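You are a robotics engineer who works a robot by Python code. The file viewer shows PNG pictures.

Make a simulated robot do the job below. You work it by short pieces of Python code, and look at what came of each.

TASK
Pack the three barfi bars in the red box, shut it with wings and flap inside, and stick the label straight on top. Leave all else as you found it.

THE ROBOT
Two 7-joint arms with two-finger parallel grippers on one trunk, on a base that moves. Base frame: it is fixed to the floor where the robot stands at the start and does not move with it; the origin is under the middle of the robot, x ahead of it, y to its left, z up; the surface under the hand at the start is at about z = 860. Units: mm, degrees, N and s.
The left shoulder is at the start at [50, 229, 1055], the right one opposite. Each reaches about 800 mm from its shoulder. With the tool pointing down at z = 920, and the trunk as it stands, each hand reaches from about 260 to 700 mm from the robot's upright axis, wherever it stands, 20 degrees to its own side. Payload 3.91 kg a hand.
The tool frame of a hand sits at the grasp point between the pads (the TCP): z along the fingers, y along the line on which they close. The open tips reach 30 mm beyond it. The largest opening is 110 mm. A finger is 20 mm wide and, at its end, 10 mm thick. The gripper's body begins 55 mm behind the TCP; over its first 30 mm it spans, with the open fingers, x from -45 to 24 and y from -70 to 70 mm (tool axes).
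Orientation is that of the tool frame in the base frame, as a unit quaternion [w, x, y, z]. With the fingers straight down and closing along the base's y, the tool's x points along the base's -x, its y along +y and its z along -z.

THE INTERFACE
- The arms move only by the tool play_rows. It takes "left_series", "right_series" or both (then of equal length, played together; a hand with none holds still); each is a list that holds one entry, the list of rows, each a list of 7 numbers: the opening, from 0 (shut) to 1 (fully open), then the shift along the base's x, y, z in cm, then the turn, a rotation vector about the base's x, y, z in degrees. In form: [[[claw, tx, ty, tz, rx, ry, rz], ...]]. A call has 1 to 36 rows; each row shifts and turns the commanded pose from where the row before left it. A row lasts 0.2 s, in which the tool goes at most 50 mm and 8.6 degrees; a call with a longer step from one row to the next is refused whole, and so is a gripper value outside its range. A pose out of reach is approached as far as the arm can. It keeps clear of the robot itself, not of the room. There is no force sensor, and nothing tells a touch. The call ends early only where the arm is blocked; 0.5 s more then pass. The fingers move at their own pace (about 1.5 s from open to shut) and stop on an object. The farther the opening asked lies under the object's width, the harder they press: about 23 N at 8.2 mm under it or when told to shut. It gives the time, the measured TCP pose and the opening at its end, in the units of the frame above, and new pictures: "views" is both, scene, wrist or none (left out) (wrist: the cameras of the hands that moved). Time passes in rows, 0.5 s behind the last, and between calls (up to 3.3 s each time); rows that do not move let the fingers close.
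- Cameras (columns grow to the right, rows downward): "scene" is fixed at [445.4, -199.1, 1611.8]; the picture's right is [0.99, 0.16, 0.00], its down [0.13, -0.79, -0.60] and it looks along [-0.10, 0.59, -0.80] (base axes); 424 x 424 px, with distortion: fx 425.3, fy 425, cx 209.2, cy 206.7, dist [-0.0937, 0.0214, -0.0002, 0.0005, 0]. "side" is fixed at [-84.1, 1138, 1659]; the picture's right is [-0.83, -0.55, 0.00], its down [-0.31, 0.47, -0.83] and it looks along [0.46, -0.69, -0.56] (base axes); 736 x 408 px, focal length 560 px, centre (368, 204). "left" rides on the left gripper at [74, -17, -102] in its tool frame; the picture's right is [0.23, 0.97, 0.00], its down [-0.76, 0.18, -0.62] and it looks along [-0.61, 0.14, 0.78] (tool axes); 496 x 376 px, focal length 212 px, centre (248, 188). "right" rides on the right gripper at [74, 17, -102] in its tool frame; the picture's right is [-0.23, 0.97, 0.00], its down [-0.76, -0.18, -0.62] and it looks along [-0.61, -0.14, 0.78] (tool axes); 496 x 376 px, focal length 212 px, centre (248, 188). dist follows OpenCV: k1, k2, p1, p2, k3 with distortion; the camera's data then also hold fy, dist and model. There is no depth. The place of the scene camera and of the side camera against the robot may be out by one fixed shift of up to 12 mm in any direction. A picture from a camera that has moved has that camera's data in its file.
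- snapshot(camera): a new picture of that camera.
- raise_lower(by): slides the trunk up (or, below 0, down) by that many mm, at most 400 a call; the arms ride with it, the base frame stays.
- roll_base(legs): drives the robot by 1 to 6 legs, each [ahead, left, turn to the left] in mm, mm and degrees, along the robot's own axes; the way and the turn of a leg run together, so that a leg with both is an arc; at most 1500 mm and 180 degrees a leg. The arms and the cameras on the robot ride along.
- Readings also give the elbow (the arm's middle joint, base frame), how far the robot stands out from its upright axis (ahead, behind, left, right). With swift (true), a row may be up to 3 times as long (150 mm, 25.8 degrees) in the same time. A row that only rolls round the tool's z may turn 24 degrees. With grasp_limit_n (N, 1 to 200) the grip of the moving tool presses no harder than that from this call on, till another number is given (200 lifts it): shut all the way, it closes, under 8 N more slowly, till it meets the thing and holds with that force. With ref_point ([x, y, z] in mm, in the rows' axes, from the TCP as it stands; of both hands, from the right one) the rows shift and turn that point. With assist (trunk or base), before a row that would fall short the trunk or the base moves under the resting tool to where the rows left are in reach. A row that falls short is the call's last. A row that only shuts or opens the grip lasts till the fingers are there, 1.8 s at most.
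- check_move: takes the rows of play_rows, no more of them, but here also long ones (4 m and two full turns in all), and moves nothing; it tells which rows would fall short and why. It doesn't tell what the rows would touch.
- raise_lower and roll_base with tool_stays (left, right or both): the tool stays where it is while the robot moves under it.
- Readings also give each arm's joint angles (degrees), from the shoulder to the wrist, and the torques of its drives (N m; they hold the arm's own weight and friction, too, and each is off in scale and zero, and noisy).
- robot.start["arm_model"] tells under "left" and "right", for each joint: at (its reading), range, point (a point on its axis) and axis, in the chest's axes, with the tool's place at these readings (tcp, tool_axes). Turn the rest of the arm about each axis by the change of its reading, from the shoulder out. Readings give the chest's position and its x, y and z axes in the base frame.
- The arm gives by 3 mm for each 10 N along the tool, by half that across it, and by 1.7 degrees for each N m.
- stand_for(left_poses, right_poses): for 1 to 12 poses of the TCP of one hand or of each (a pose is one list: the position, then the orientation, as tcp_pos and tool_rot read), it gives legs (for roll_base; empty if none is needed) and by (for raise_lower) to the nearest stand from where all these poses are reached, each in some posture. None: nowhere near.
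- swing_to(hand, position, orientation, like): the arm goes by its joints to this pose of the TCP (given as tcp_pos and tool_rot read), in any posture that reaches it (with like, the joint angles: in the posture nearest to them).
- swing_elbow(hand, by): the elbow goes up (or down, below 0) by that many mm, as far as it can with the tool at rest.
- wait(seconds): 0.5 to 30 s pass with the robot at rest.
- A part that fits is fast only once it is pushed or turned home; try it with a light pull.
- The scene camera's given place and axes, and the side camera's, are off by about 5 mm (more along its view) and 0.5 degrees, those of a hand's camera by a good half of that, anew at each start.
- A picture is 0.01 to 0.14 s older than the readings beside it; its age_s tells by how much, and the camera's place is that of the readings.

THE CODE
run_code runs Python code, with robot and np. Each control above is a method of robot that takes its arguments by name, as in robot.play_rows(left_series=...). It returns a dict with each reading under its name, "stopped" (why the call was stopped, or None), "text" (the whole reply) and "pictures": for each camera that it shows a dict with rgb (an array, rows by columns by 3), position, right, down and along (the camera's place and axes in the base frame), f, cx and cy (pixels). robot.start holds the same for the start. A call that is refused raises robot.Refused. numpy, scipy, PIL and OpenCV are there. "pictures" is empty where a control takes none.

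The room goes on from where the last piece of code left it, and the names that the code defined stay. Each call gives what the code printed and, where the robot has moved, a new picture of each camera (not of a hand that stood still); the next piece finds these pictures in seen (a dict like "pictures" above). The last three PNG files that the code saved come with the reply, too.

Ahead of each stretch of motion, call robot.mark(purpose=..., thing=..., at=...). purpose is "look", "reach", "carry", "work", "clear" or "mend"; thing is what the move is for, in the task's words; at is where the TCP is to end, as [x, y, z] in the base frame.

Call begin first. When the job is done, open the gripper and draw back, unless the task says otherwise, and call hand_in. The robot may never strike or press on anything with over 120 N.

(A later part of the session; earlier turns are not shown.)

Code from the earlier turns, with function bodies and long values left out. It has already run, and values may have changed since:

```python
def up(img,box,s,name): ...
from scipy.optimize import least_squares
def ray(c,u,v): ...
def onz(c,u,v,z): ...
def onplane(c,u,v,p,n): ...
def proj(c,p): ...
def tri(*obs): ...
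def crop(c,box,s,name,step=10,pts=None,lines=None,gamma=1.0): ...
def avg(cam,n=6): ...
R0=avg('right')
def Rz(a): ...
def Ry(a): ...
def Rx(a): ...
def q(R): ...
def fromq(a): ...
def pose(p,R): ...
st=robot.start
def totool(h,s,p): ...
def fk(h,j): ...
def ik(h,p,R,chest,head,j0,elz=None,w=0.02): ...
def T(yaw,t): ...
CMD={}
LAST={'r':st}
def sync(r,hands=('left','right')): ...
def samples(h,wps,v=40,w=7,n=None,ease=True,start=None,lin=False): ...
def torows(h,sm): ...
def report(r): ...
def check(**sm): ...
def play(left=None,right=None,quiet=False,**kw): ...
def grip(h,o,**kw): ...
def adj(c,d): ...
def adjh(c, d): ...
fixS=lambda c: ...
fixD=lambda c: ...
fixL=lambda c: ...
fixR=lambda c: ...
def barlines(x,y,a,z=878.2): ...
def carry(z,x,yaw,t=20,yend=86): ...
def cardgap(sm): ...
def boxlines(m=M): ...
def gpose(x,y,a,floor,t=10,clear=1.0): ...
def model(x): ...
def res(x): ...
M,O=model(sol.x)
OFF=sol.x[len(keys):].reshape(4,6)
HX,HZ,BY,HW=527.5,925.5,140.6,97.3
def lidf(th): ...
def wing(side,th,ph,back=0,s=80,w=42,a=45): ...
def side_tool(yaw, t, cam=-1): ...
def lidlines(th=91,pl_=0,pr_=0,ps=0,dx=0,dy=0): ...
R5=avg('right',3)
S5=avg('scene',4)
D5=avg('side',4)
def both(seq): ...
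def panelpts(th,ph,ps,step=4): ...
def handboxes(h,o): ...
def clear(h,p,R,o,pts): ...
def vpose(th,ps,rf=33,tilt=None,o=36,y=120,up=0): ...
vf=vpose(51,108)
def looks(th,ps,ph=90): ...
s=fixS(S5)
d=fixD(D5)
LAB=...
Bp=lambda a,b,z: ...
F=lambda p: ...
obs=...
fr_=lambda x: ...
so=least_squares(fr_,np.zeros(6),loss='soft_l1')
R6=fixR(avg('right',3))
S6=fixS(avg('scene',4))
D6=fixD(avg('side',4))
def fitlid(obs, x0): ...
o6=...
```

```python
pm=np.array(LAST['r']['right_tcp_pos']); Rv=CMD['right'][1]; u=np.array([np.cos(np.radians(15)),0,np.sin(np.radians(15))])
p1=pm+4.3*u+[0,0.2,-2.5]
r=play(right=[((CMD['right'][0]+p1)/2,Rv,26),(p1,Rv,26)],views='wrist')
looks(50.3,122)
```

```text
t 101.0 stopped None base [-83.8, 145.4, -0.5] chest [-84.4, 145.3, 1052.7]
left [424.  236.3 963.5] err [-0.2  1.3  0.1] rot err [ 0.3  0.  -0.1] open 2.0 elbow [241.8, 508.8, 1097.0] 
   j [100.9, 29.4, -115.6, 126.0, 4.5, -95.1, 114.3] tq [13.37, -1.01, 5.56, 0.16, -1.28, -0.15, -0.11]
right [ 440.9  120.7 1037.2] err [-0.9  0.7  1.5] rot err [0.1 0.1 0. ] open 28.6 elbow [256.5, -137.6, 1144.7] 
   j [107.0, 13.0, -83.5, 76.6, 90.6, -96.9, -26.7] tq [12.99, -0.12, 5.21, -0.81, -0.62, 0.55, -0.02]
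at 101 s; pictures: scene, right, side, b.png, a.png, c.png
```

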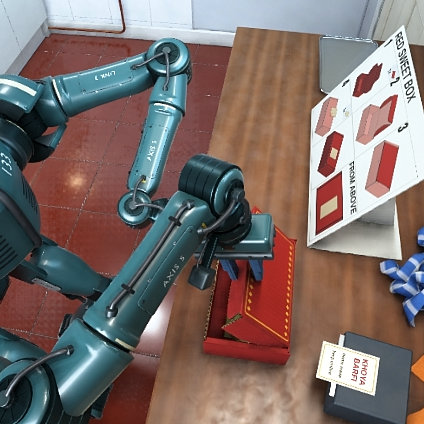

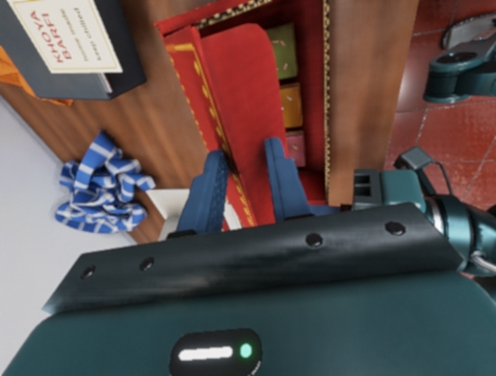

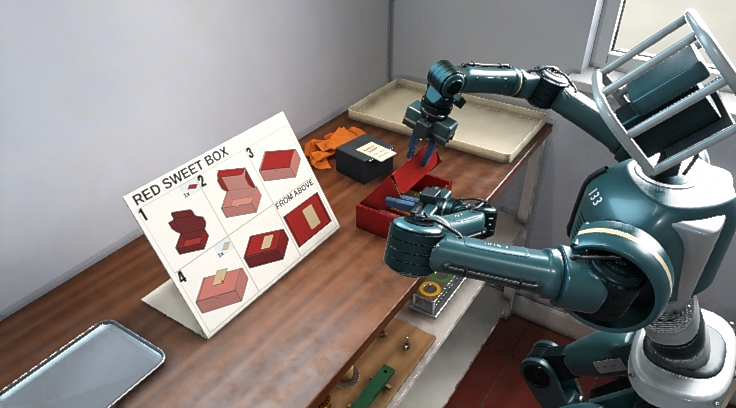

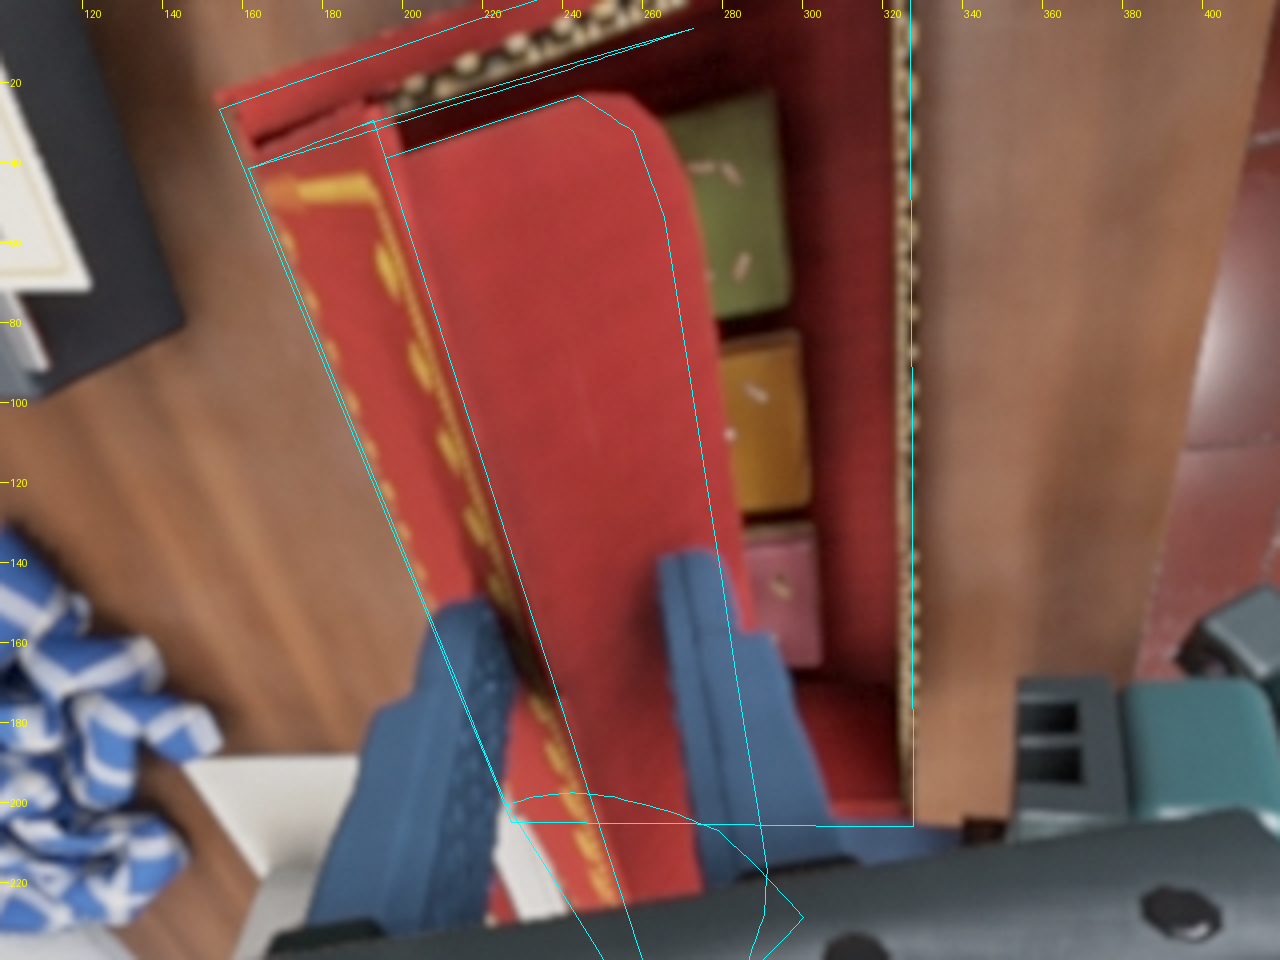

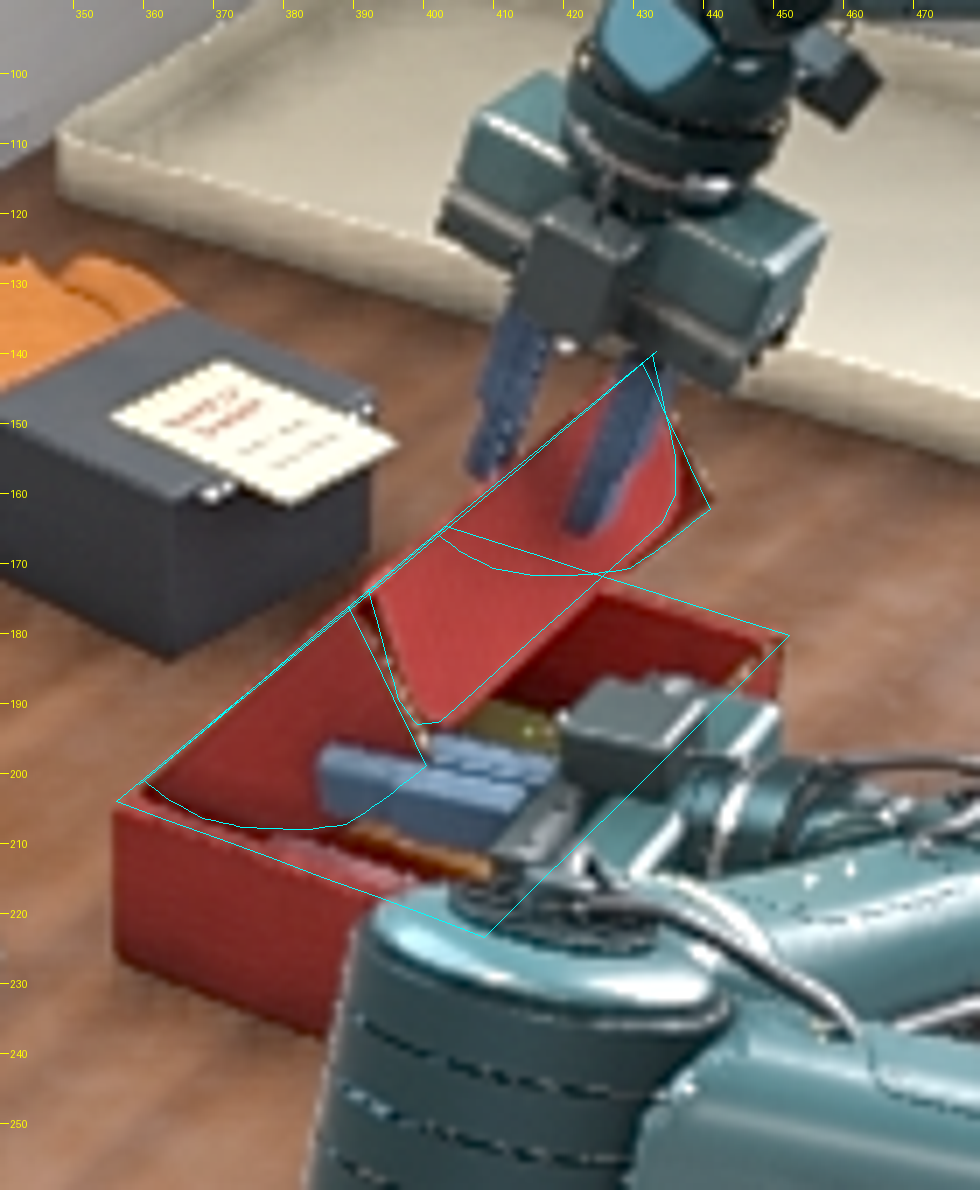

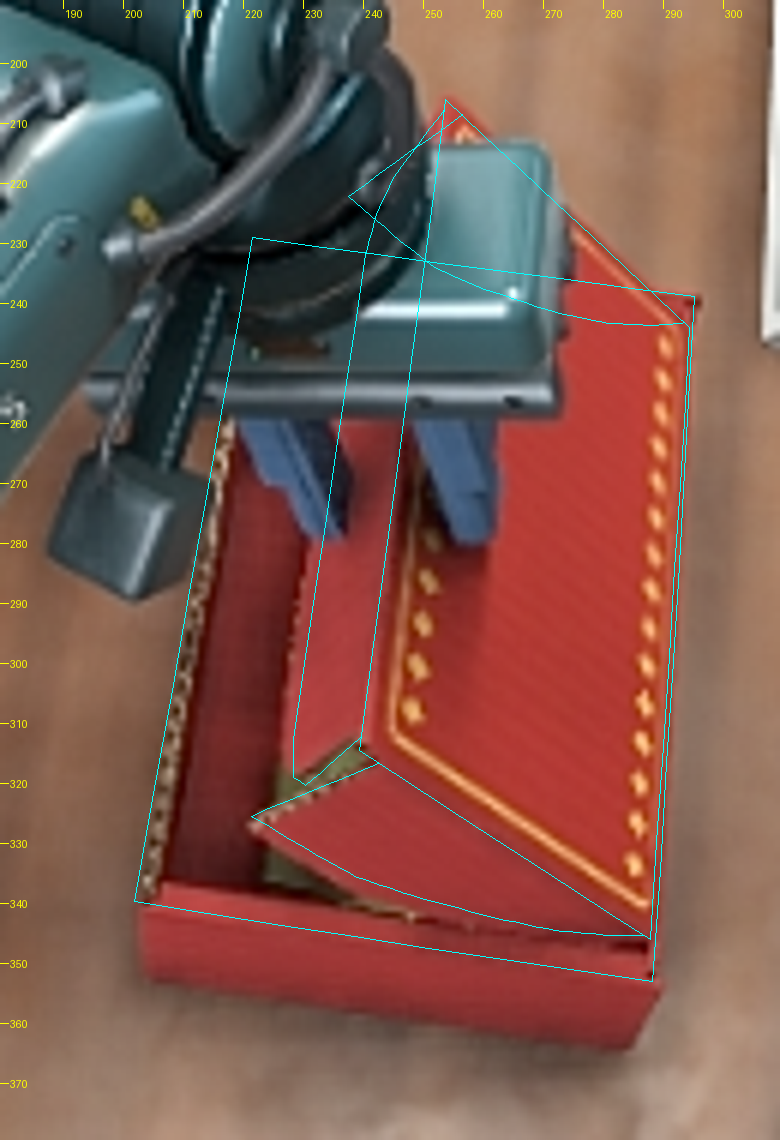

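```python
pl0,Rl0=CMD['left'][:2]; zt=Rl0.apply([0,0,1])
sl=samples('left',[(pl0-38*zt+[0,1.5,0],Rl0,12,20),((378,275,972),Rl0,12),((380,320,985),T(-15,75),12)],v=32)
c_=check(left=sl)
robot.mark(purpose='clear',thing='left wing of the box',at=[380,320,985])
r=grip('left',12,views='both',quiet=True); Ra=robot.snapshot(camera='right'); Ra=Ra['pictures']['right'] if 'pictures' in Ra else Ra
report(r); crop(fixR(Ra),(100,0,420,240),4,'b.png',step=20,gamma=.8,lines=boxlines(M)[:1]+lidlines(50.3,90,90,120))
crop(fixD(avg('side',3)),(340,90,480,260),7,'a.png',gamma=.7,lines=boxlines(M)[:1]+lidlines(50.3,90,90,120))
```

```text
every row is in reach
t 102.2 stopped None base [-83.8, 145.5, -0.5] chest [-84.5, 145.4, 1052.8]
left [424.  235.3 963.6] err [-0.2  0.3  0.2] rot err [0.2 0.  0. ] open 12.3 elbow [246.3, 506.9, 1098.4] 
   j [100.8, 29.2, -115.6, 125.9, 4.5, -95.2, 114.3] tq [11.99, -0.54, 4.34, -0.05, -0.94, 0.07, -0.09]
right [ 440.4  120.7 1036.9] err [-1.4  0.7  1.2] rot err [0.2 0.  0. ] open 28.3 elbow [256.5, -137.6, 1144.7] 
   j [107.0, 12.9, -83.5, 76.4, 90.5, -96.9, -26.8] tq [12.18, 0.36, 5.38, -0.1, -0.45, 0.49, 0.08]
at 102 s; pictures: scene, left, side, b.png, a.png
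```

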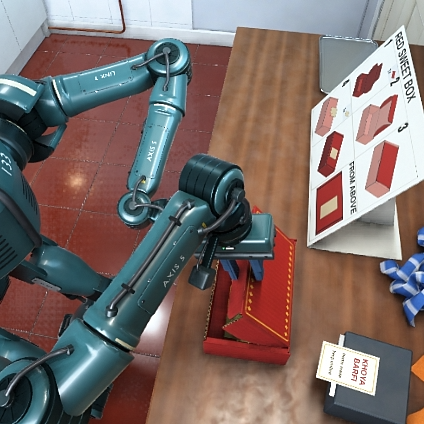

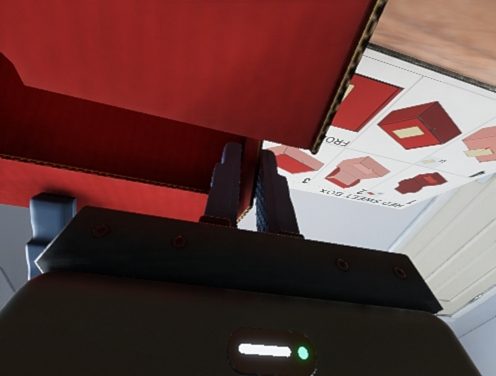

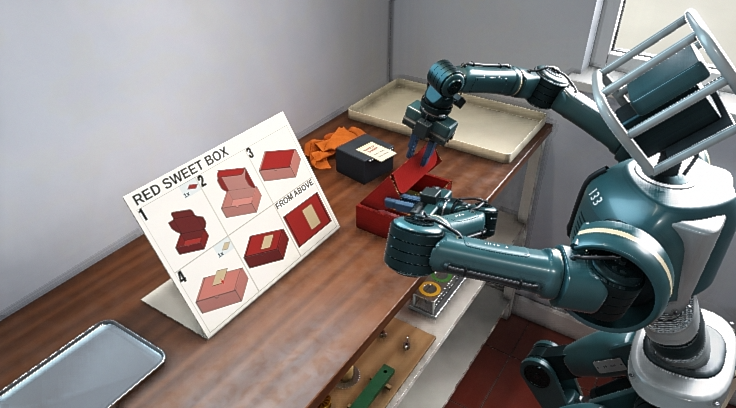

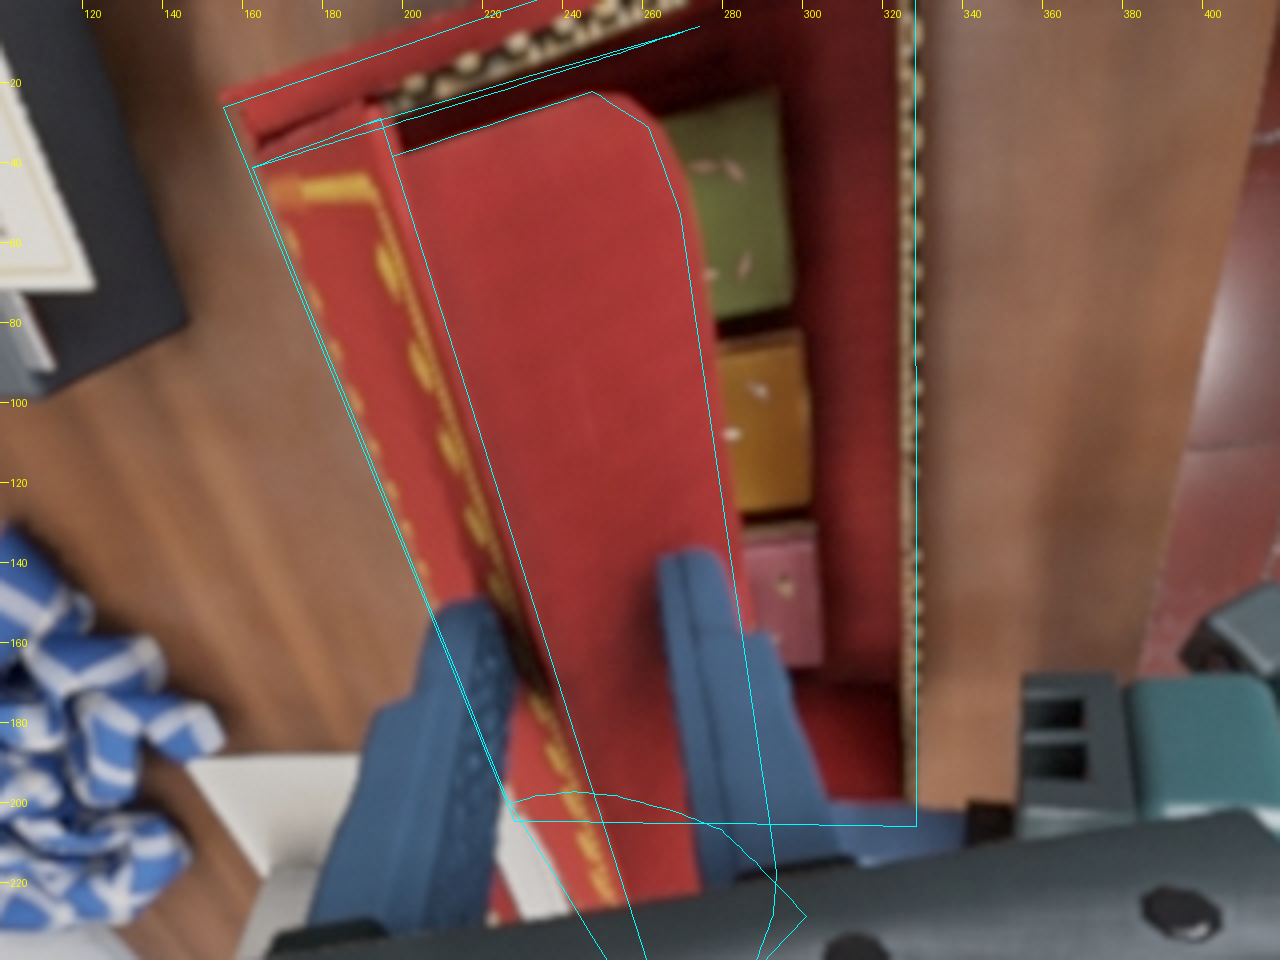

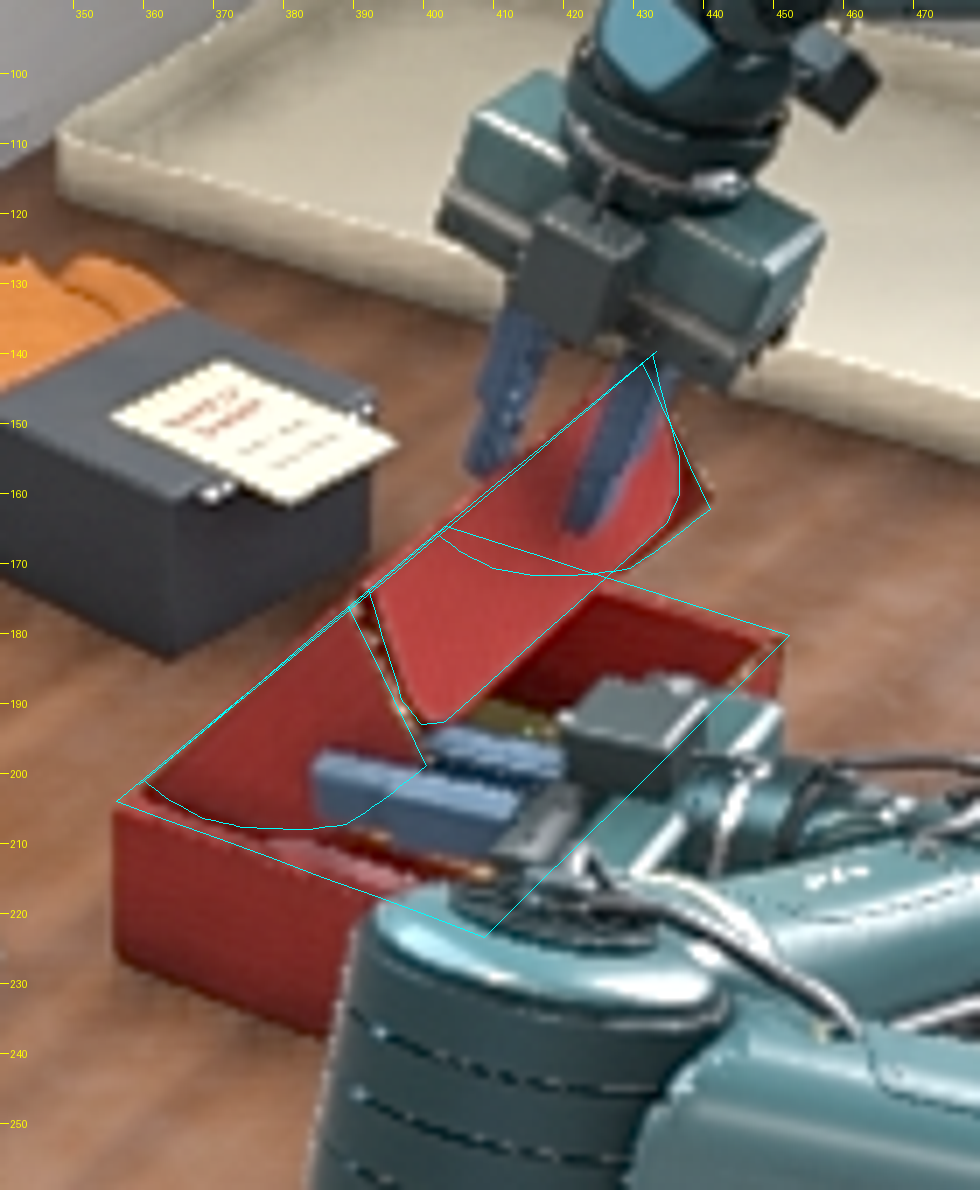

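```python
Hh=np.array([530.3,0,924.8]); pa,Ra_=CMD['right'][:2]
def arc(d,p=None,R=None): 
    p=pa if p is None else p; R=Ra_ if R is None else R
    return Hh+Ry(-d).apply(p-Hh),Ry(-d)*R
sr=[(*arc(d),26) for d in (2,6,12,18,24,29,33,35)]
print(clear('right',*arc(35),28,panelpts(15.3,90,120)),arc(35)[0])
c_=check(right=sr)
r=play(left=sl,views='none',quiet=True)
if 'every row' in c_['text']:
    robot.mark(purpose='work',thing='lid and flap of the box',at=arc(35)[0].tolist())
    r=play(right=sr,views='wrist'); looks(15.3,120)
```

```text
{'lid': (2.3, 'f-'), 'flap': (2.4, 'f+'), 'wing': (65.9, 'f-'), 'walls': (8.4, 'f+'), 'low': 927} [394.1 120.  964.9]
every row is in reach
t 106.7 stopped None base [-83.7, 145.5, -0.4] chest [-84.5, 145.4, 1053.5]
left [380.8 321.4 983.9] err [ 0.8  1.4 -1.1] rot err [-0.2 -0.1  0.1] open 12.3 elbow [109.2, 643.3, 1110.5] 
   j [115.9, 64.1, -123.3, 141.9, 7.9, -58.1, 98.4] tq [8.98, -3.09, 4.49, -0.35, -0.85, 0.02, -0.15]
right [393.2 119.5 966.5] err [-0.9 -0.5  1.6] rot err [ 0.3 -0.2  0.1] open 27.9 elbow [248.2, -177.5, 1123.0] 
   j [104.1, 21.0, -96.9, 117.3, 50.9, -88.2, 8.8] tq [10.78, -0.05, 5.54, -0.81, -0.45, -0.49, 0.02]
at 107 s; pictures: scene, right, left, side, b.png, a.png, c.png
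```

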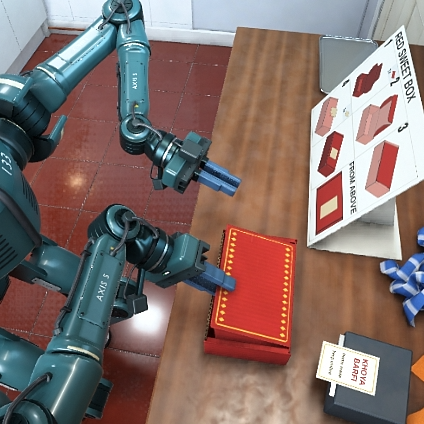

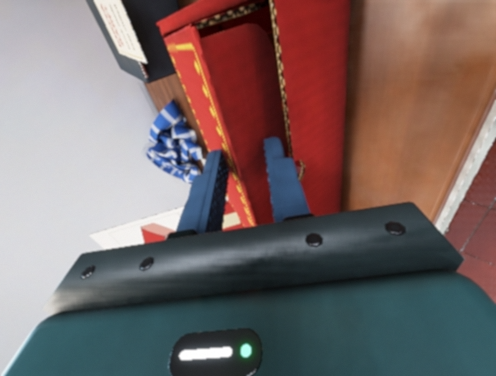

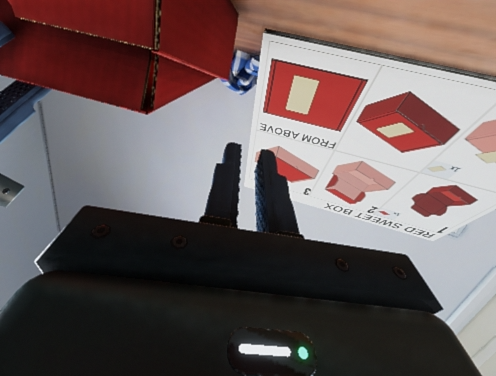

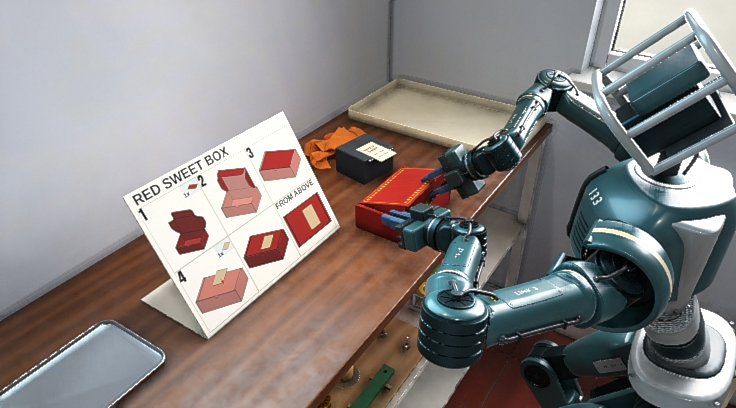

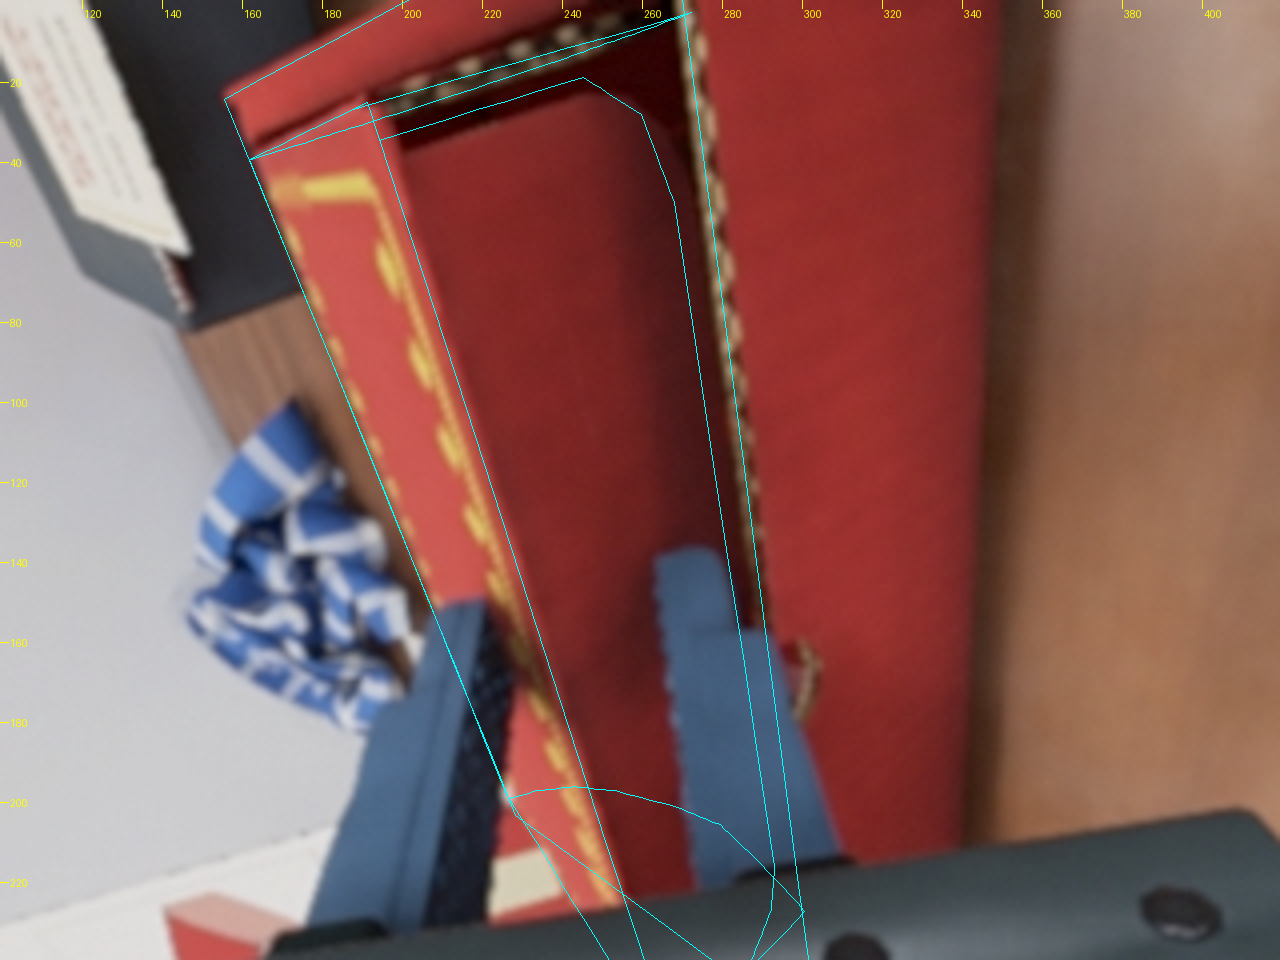

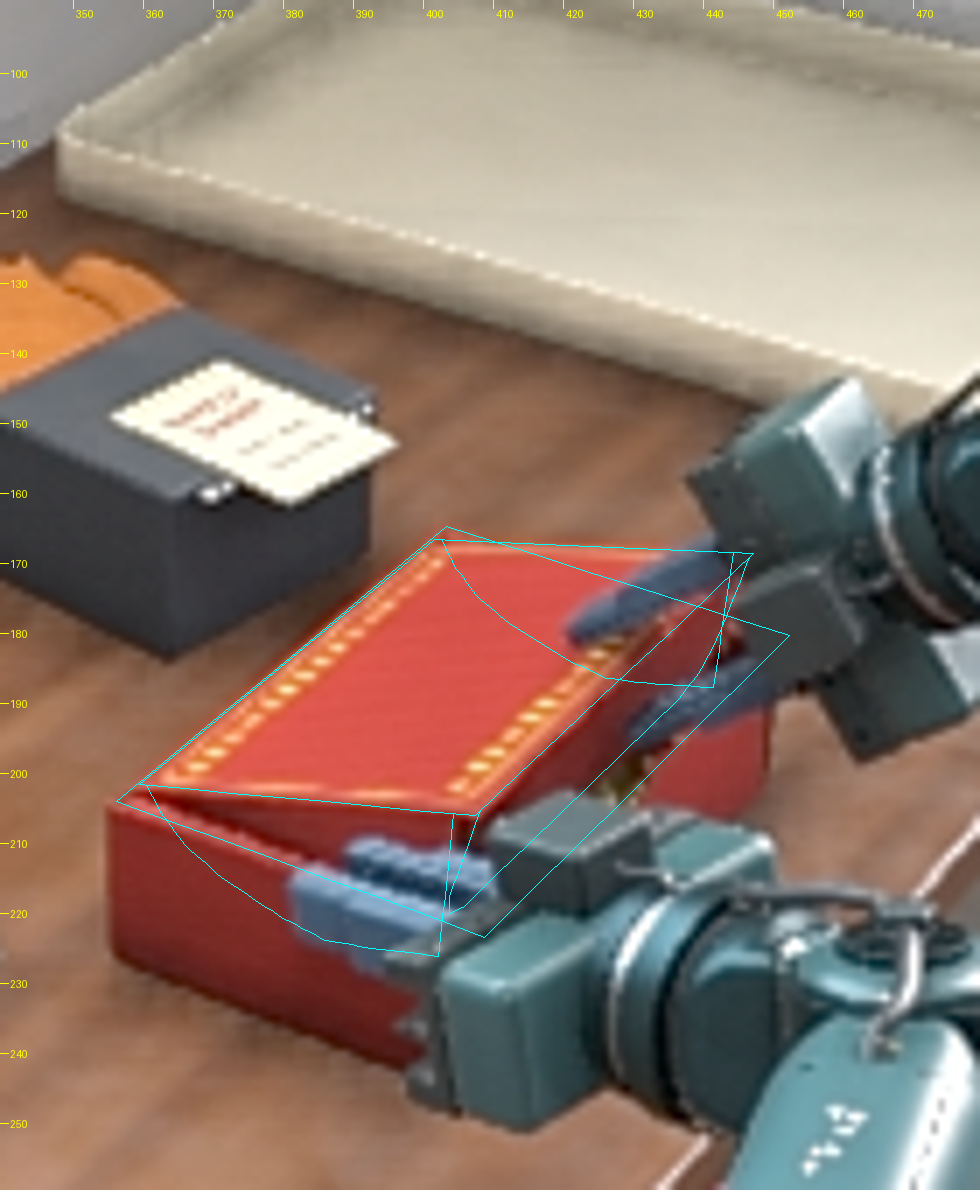

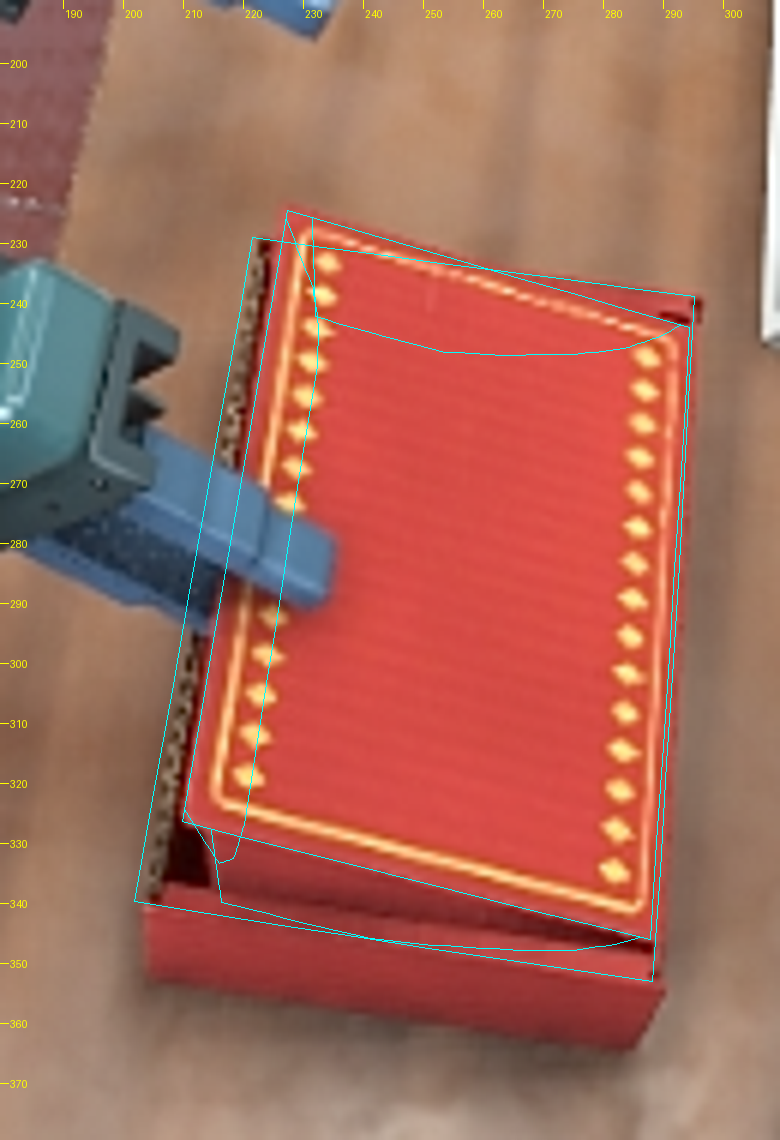

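```python
HX=532.0; M['bx']=393.0; Hh=np.array([HX-0.3,0,924.8])
pc,Rc=CMD['right'][:2]
def ax(t): t=np.radians(t); return np.array([np.sin(t),0,-np.cos(t)]),np.array([np.cos(t),0,np.sin(t)])
z_,u_=ax(50); B0=pc+29*z_+14*u_; print(B0)
def bp(t,d,half=14,B=None):
    z,u=ax(t); Bq=Hh+Ry(-d).apply((B0 if B is None else B)-Hh); return Bq-29*z-half*u,side_tool(0,t)
sr=[(*bp(46,0),26),(*bp(39,0.3),26),(*bp(32,0.8),26),(*bp(28,1.8),52),(*bp(28,4.2),52)]
z_,u_=ax(28); pe=sr[-1][0]; B1=pe+29*z_+26*u_; print(B1,np.degrees(np.arctan2(B1[2]-Hh[2],Hh[0]-B1[0])),np.linalg.norm((B1-Hh)[[0,2]]))
sr+=[(*bp(28,d,26,B1),52) for d in (2.5,5.5,8.5,10.5)]
for (p,R,o),th in zip(sr,[15.7,15.2,14.7,14.5,14,11.5,8.5,5.5,3.5]): print(p,clear('right',p,R,28 if o==26 else o,panelpts(th,90,100)))
c_=check(right=sr)
```

```text
[425.4 120.  957. ]
[433.9 120.  954.7] 17.00335076819269 102.28037963949565
[394.8 120.  967. ] {'lid': (1.6, 'f-'), 'flap': (-1.6, 'f+'), 'wing': (65.9, 'f-'), 'walls': (7.7, 'f+'), 'low': 929}
[396.1 120.  970.1] {'lid': (2.0, 'f-'), 'flap': (0.1, 'f+'), 'wing': (65.9, 'f-'), 'walls': (7.6, 'f+'), 'low': 932}
[397.7 120.  972.6] {'lid': (1.9, 'f-'), 'flap': (1.1, 'f+'), 'wing': (65.9, 'f-'), 'walls': (9.5, 'f+'), 'low': 934}
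[398.4 120.  972.6] {'lid': (7.8, 'f-'), 'flap': (12.8, 'f+'), 'wing': (66.3, 'f-'), 'walls': (9.4, 'f+'), 'low': 929}
[397.3 120.  968.1] {'lid': (4.2, 'f-'), 'flap': (13.6, 'f+'), 'wing': (66.0, 'f-'), 'walls': (6.1, 'f+'), 'low': 925}
[396.1 120.  963.8] {'lid': (4.2, 'f-'), 'flap': (14.7, 'f+'), 'wing': (66.0, 'f-'), 'walls': (5.5, 'f+'), 'low': 920}
[394.9 120.  958.6] {'lid': (4.2, 'f-'), 'flap': (16.1, 'f+'), 'wing': (66.0, 'f-'), 'walls': (6.7, 'f+'), 'low': 915}
[394.  120.  953.3] {'lid': (4.2, 'f-'), 'flap': (17.4, 'f+'), 'wing': (66.0, 'f-'), 'walls': (7.6, 'f+'), 'low': 910}
[393.5 120.  949.8] {'lid': (4.2, 'f-'), 'flap': (18.1, 'f+'), 'wing': (66.0, 'f-'), 'walls': (8.1, 'f+'), 'low': 906}
every row is in reach
at 107 s; pictures: scene, side
```

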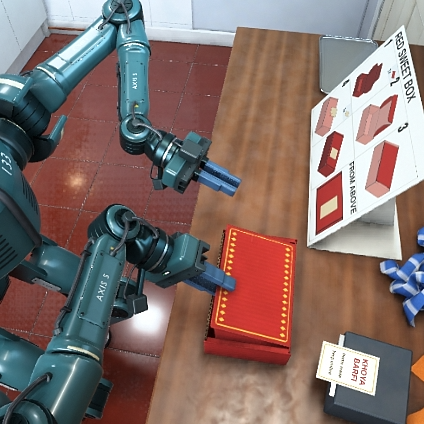

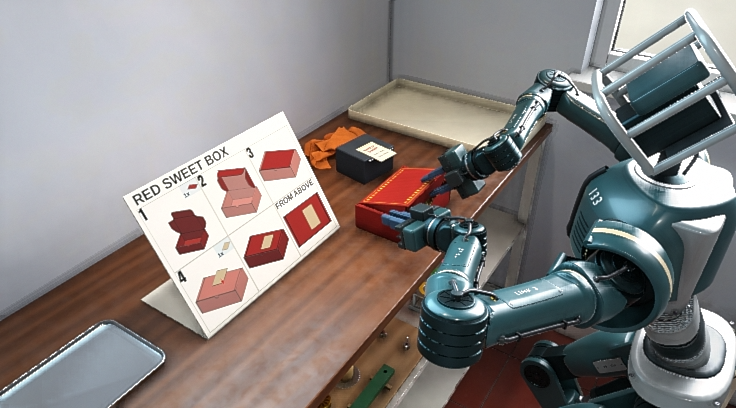

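```python
robot.mark(purpose='work',thing='lid of the box',at=sr[-1][0].tolist())
r=play(right=sr,views='wrist'); looks(5,100)
```

```text
t 108.9 stopped None base [-83.8, 145.5, -0.5] chest [-84.5, 145.3, 1053.7]
left [380.8 321.4 983.8] err [ 0.8  1.4 -1.2] rot err [-0.2 -0.1  0.1] open 12.3 elbow [109.2, 643.3, 1110.5] 
   j [115.9, 64.1, -123.3, 141.9, 7.8, -58.1, 98.4] tq [8.97, -2.52, 4.09, -0.75, -0.9, 0.03, -0.13]
right [392.6 120.8 951.4] err [-0.9  0.8  1.6] rot err [ 0.1 -0.3  0.3] open 52.4 elbow [251.1, -175.8, 1116.5] 
   j [102.3, 20.5, -91.6, 105.4, 73.6, -86.6, -5.2] tq [9.68, 0.67, 5.12, 0.76, 0.06, -0.28, 0.05]
at 109 s; pictures: scene, right, side, b.png, a.png, c.png
```

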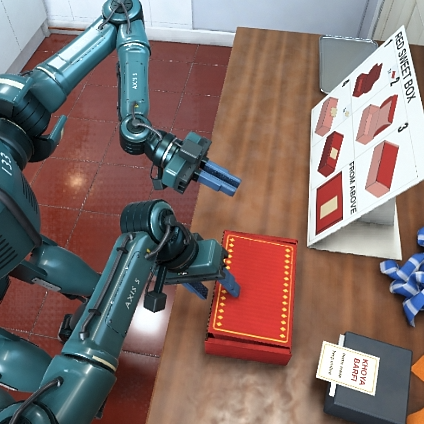

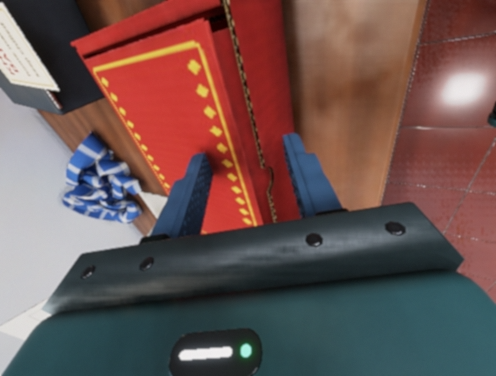

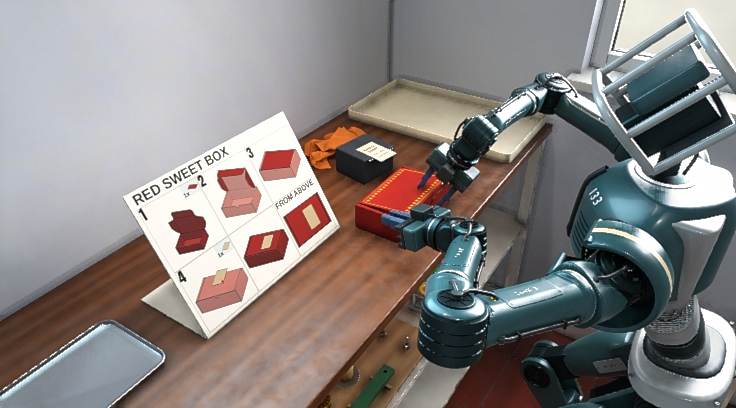

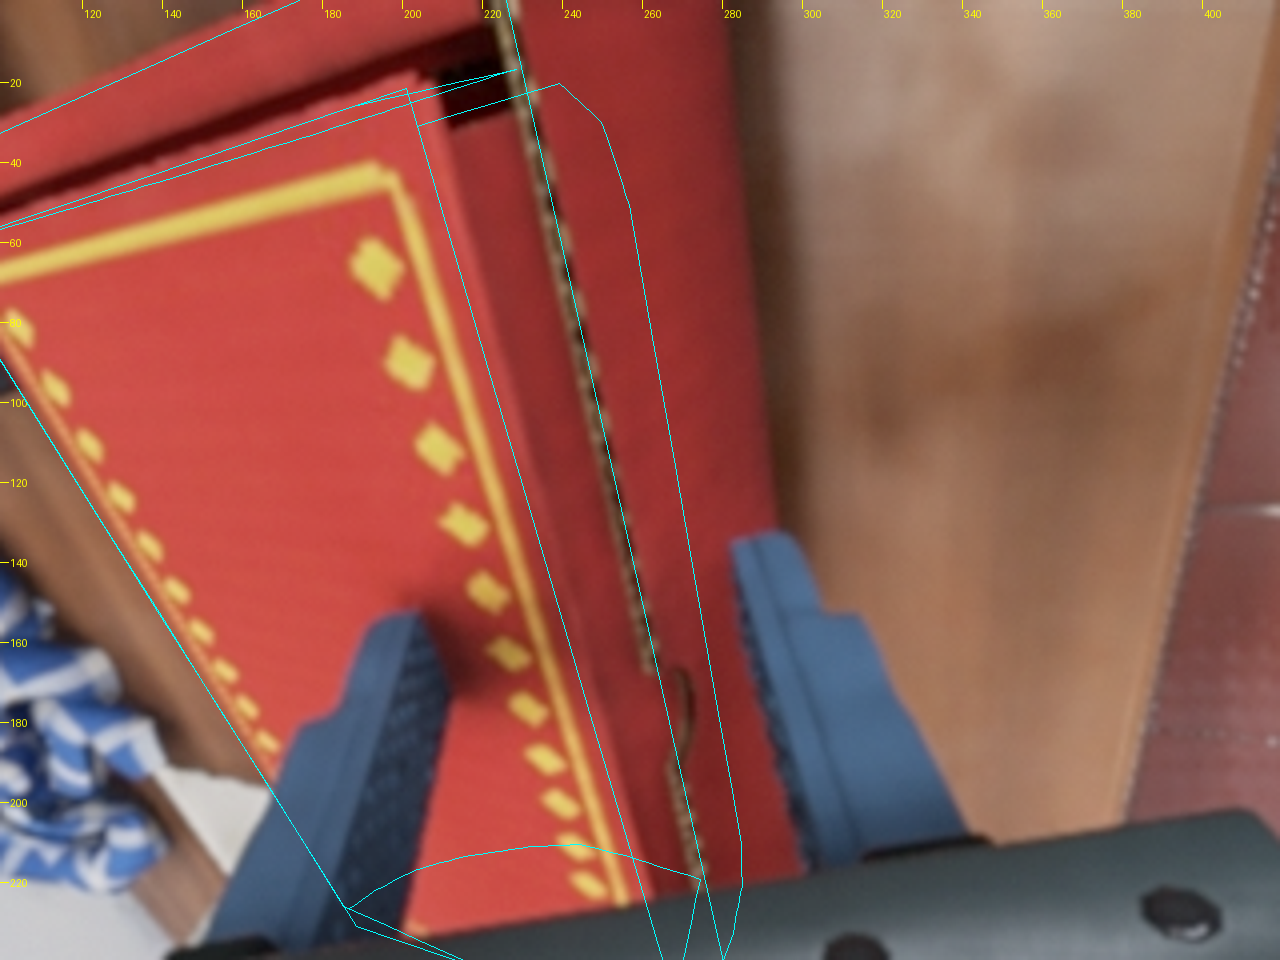

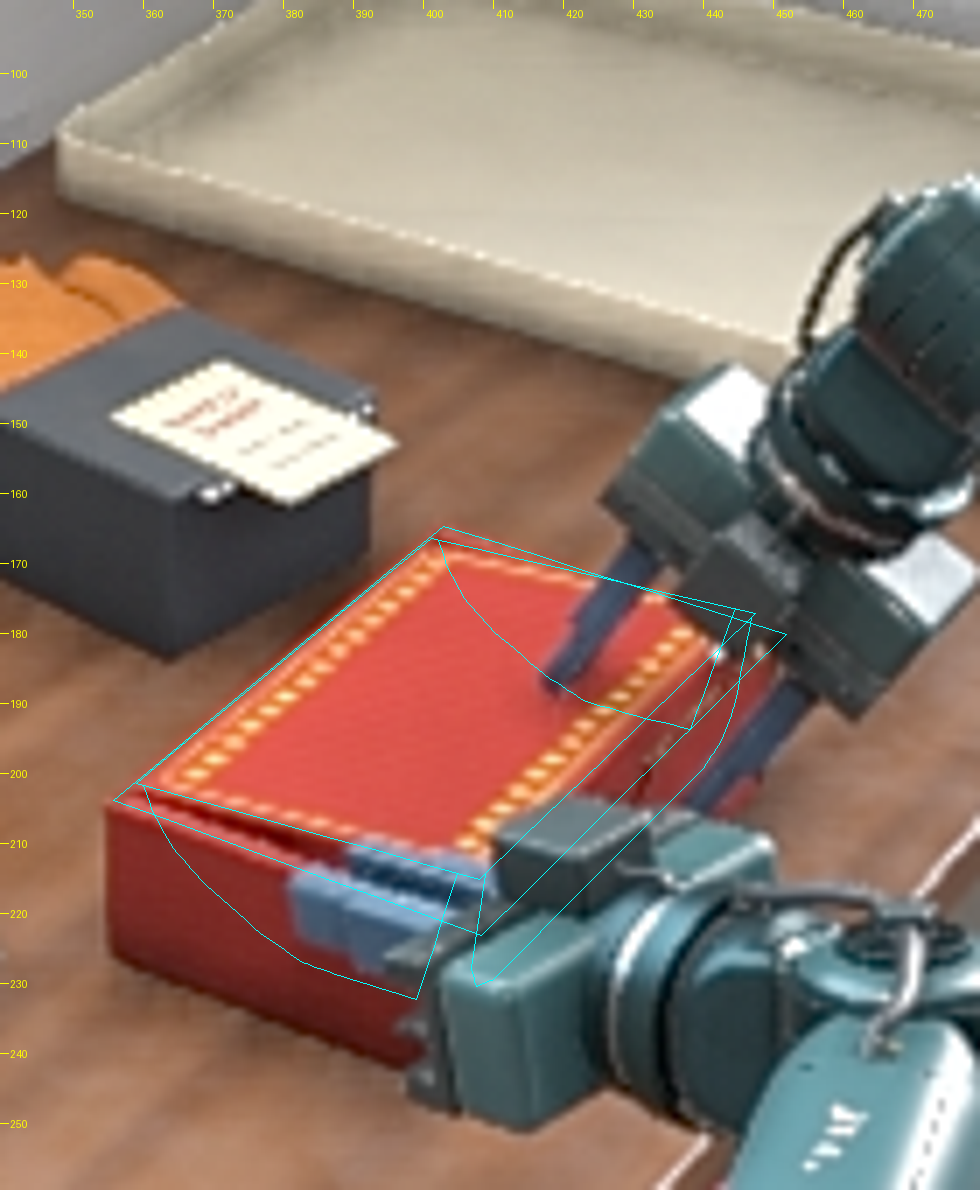

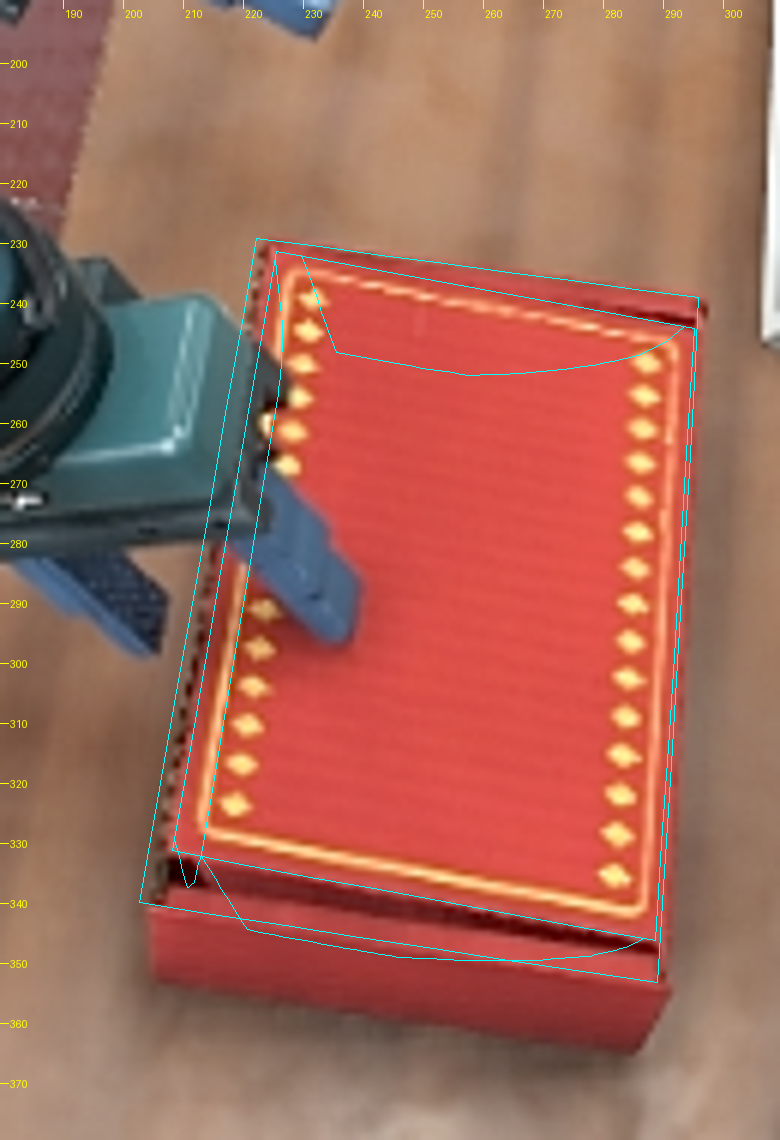

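```python
p=CMD['right'][0]
robot.mark(purpose='work',thing='lid of the box',at=(p+[0,0,-12]).tolist())
r=play(right=samples('right',[(p+[-0.3,0,-12],None,52)],v=4),views='wrist'); looks(0,92)
```

```text
t 110.2 stopped None base [-83.8, 145.5, -0.5] chest [-84.8, 145.1, 1053.6]
left [380.5 321.1 984.1] err [ 0.5  1.1 -0.9] rot err [-0.1 -0.1  0.3] open 12.3 elbow [109.2, 643.3, 1110.5] 
   j [115.9, 64.1, -123.3, 141.9, 7.8, -58.1, 98.4] tq [9.2, -2.74, 4.37, -0.76, -0.89, -0.01, -0.15]
right [393.  119.8 939.6] err [-0.2 -0.2  1.8] rot err [ 0.  -0.2  0.2] open 52.0 elbow [254.1, -175.9, 1109.9] 
   j [101.2, 20.4, -92.4, 105.6, 72.4, -86.1, -4.5] tq [10.52, -0.55, 5.29, 0.08, -0.42, 0.3, 0.02]
at 110 s; pictures: scene, right, side, b.png, a.png, c.png
```

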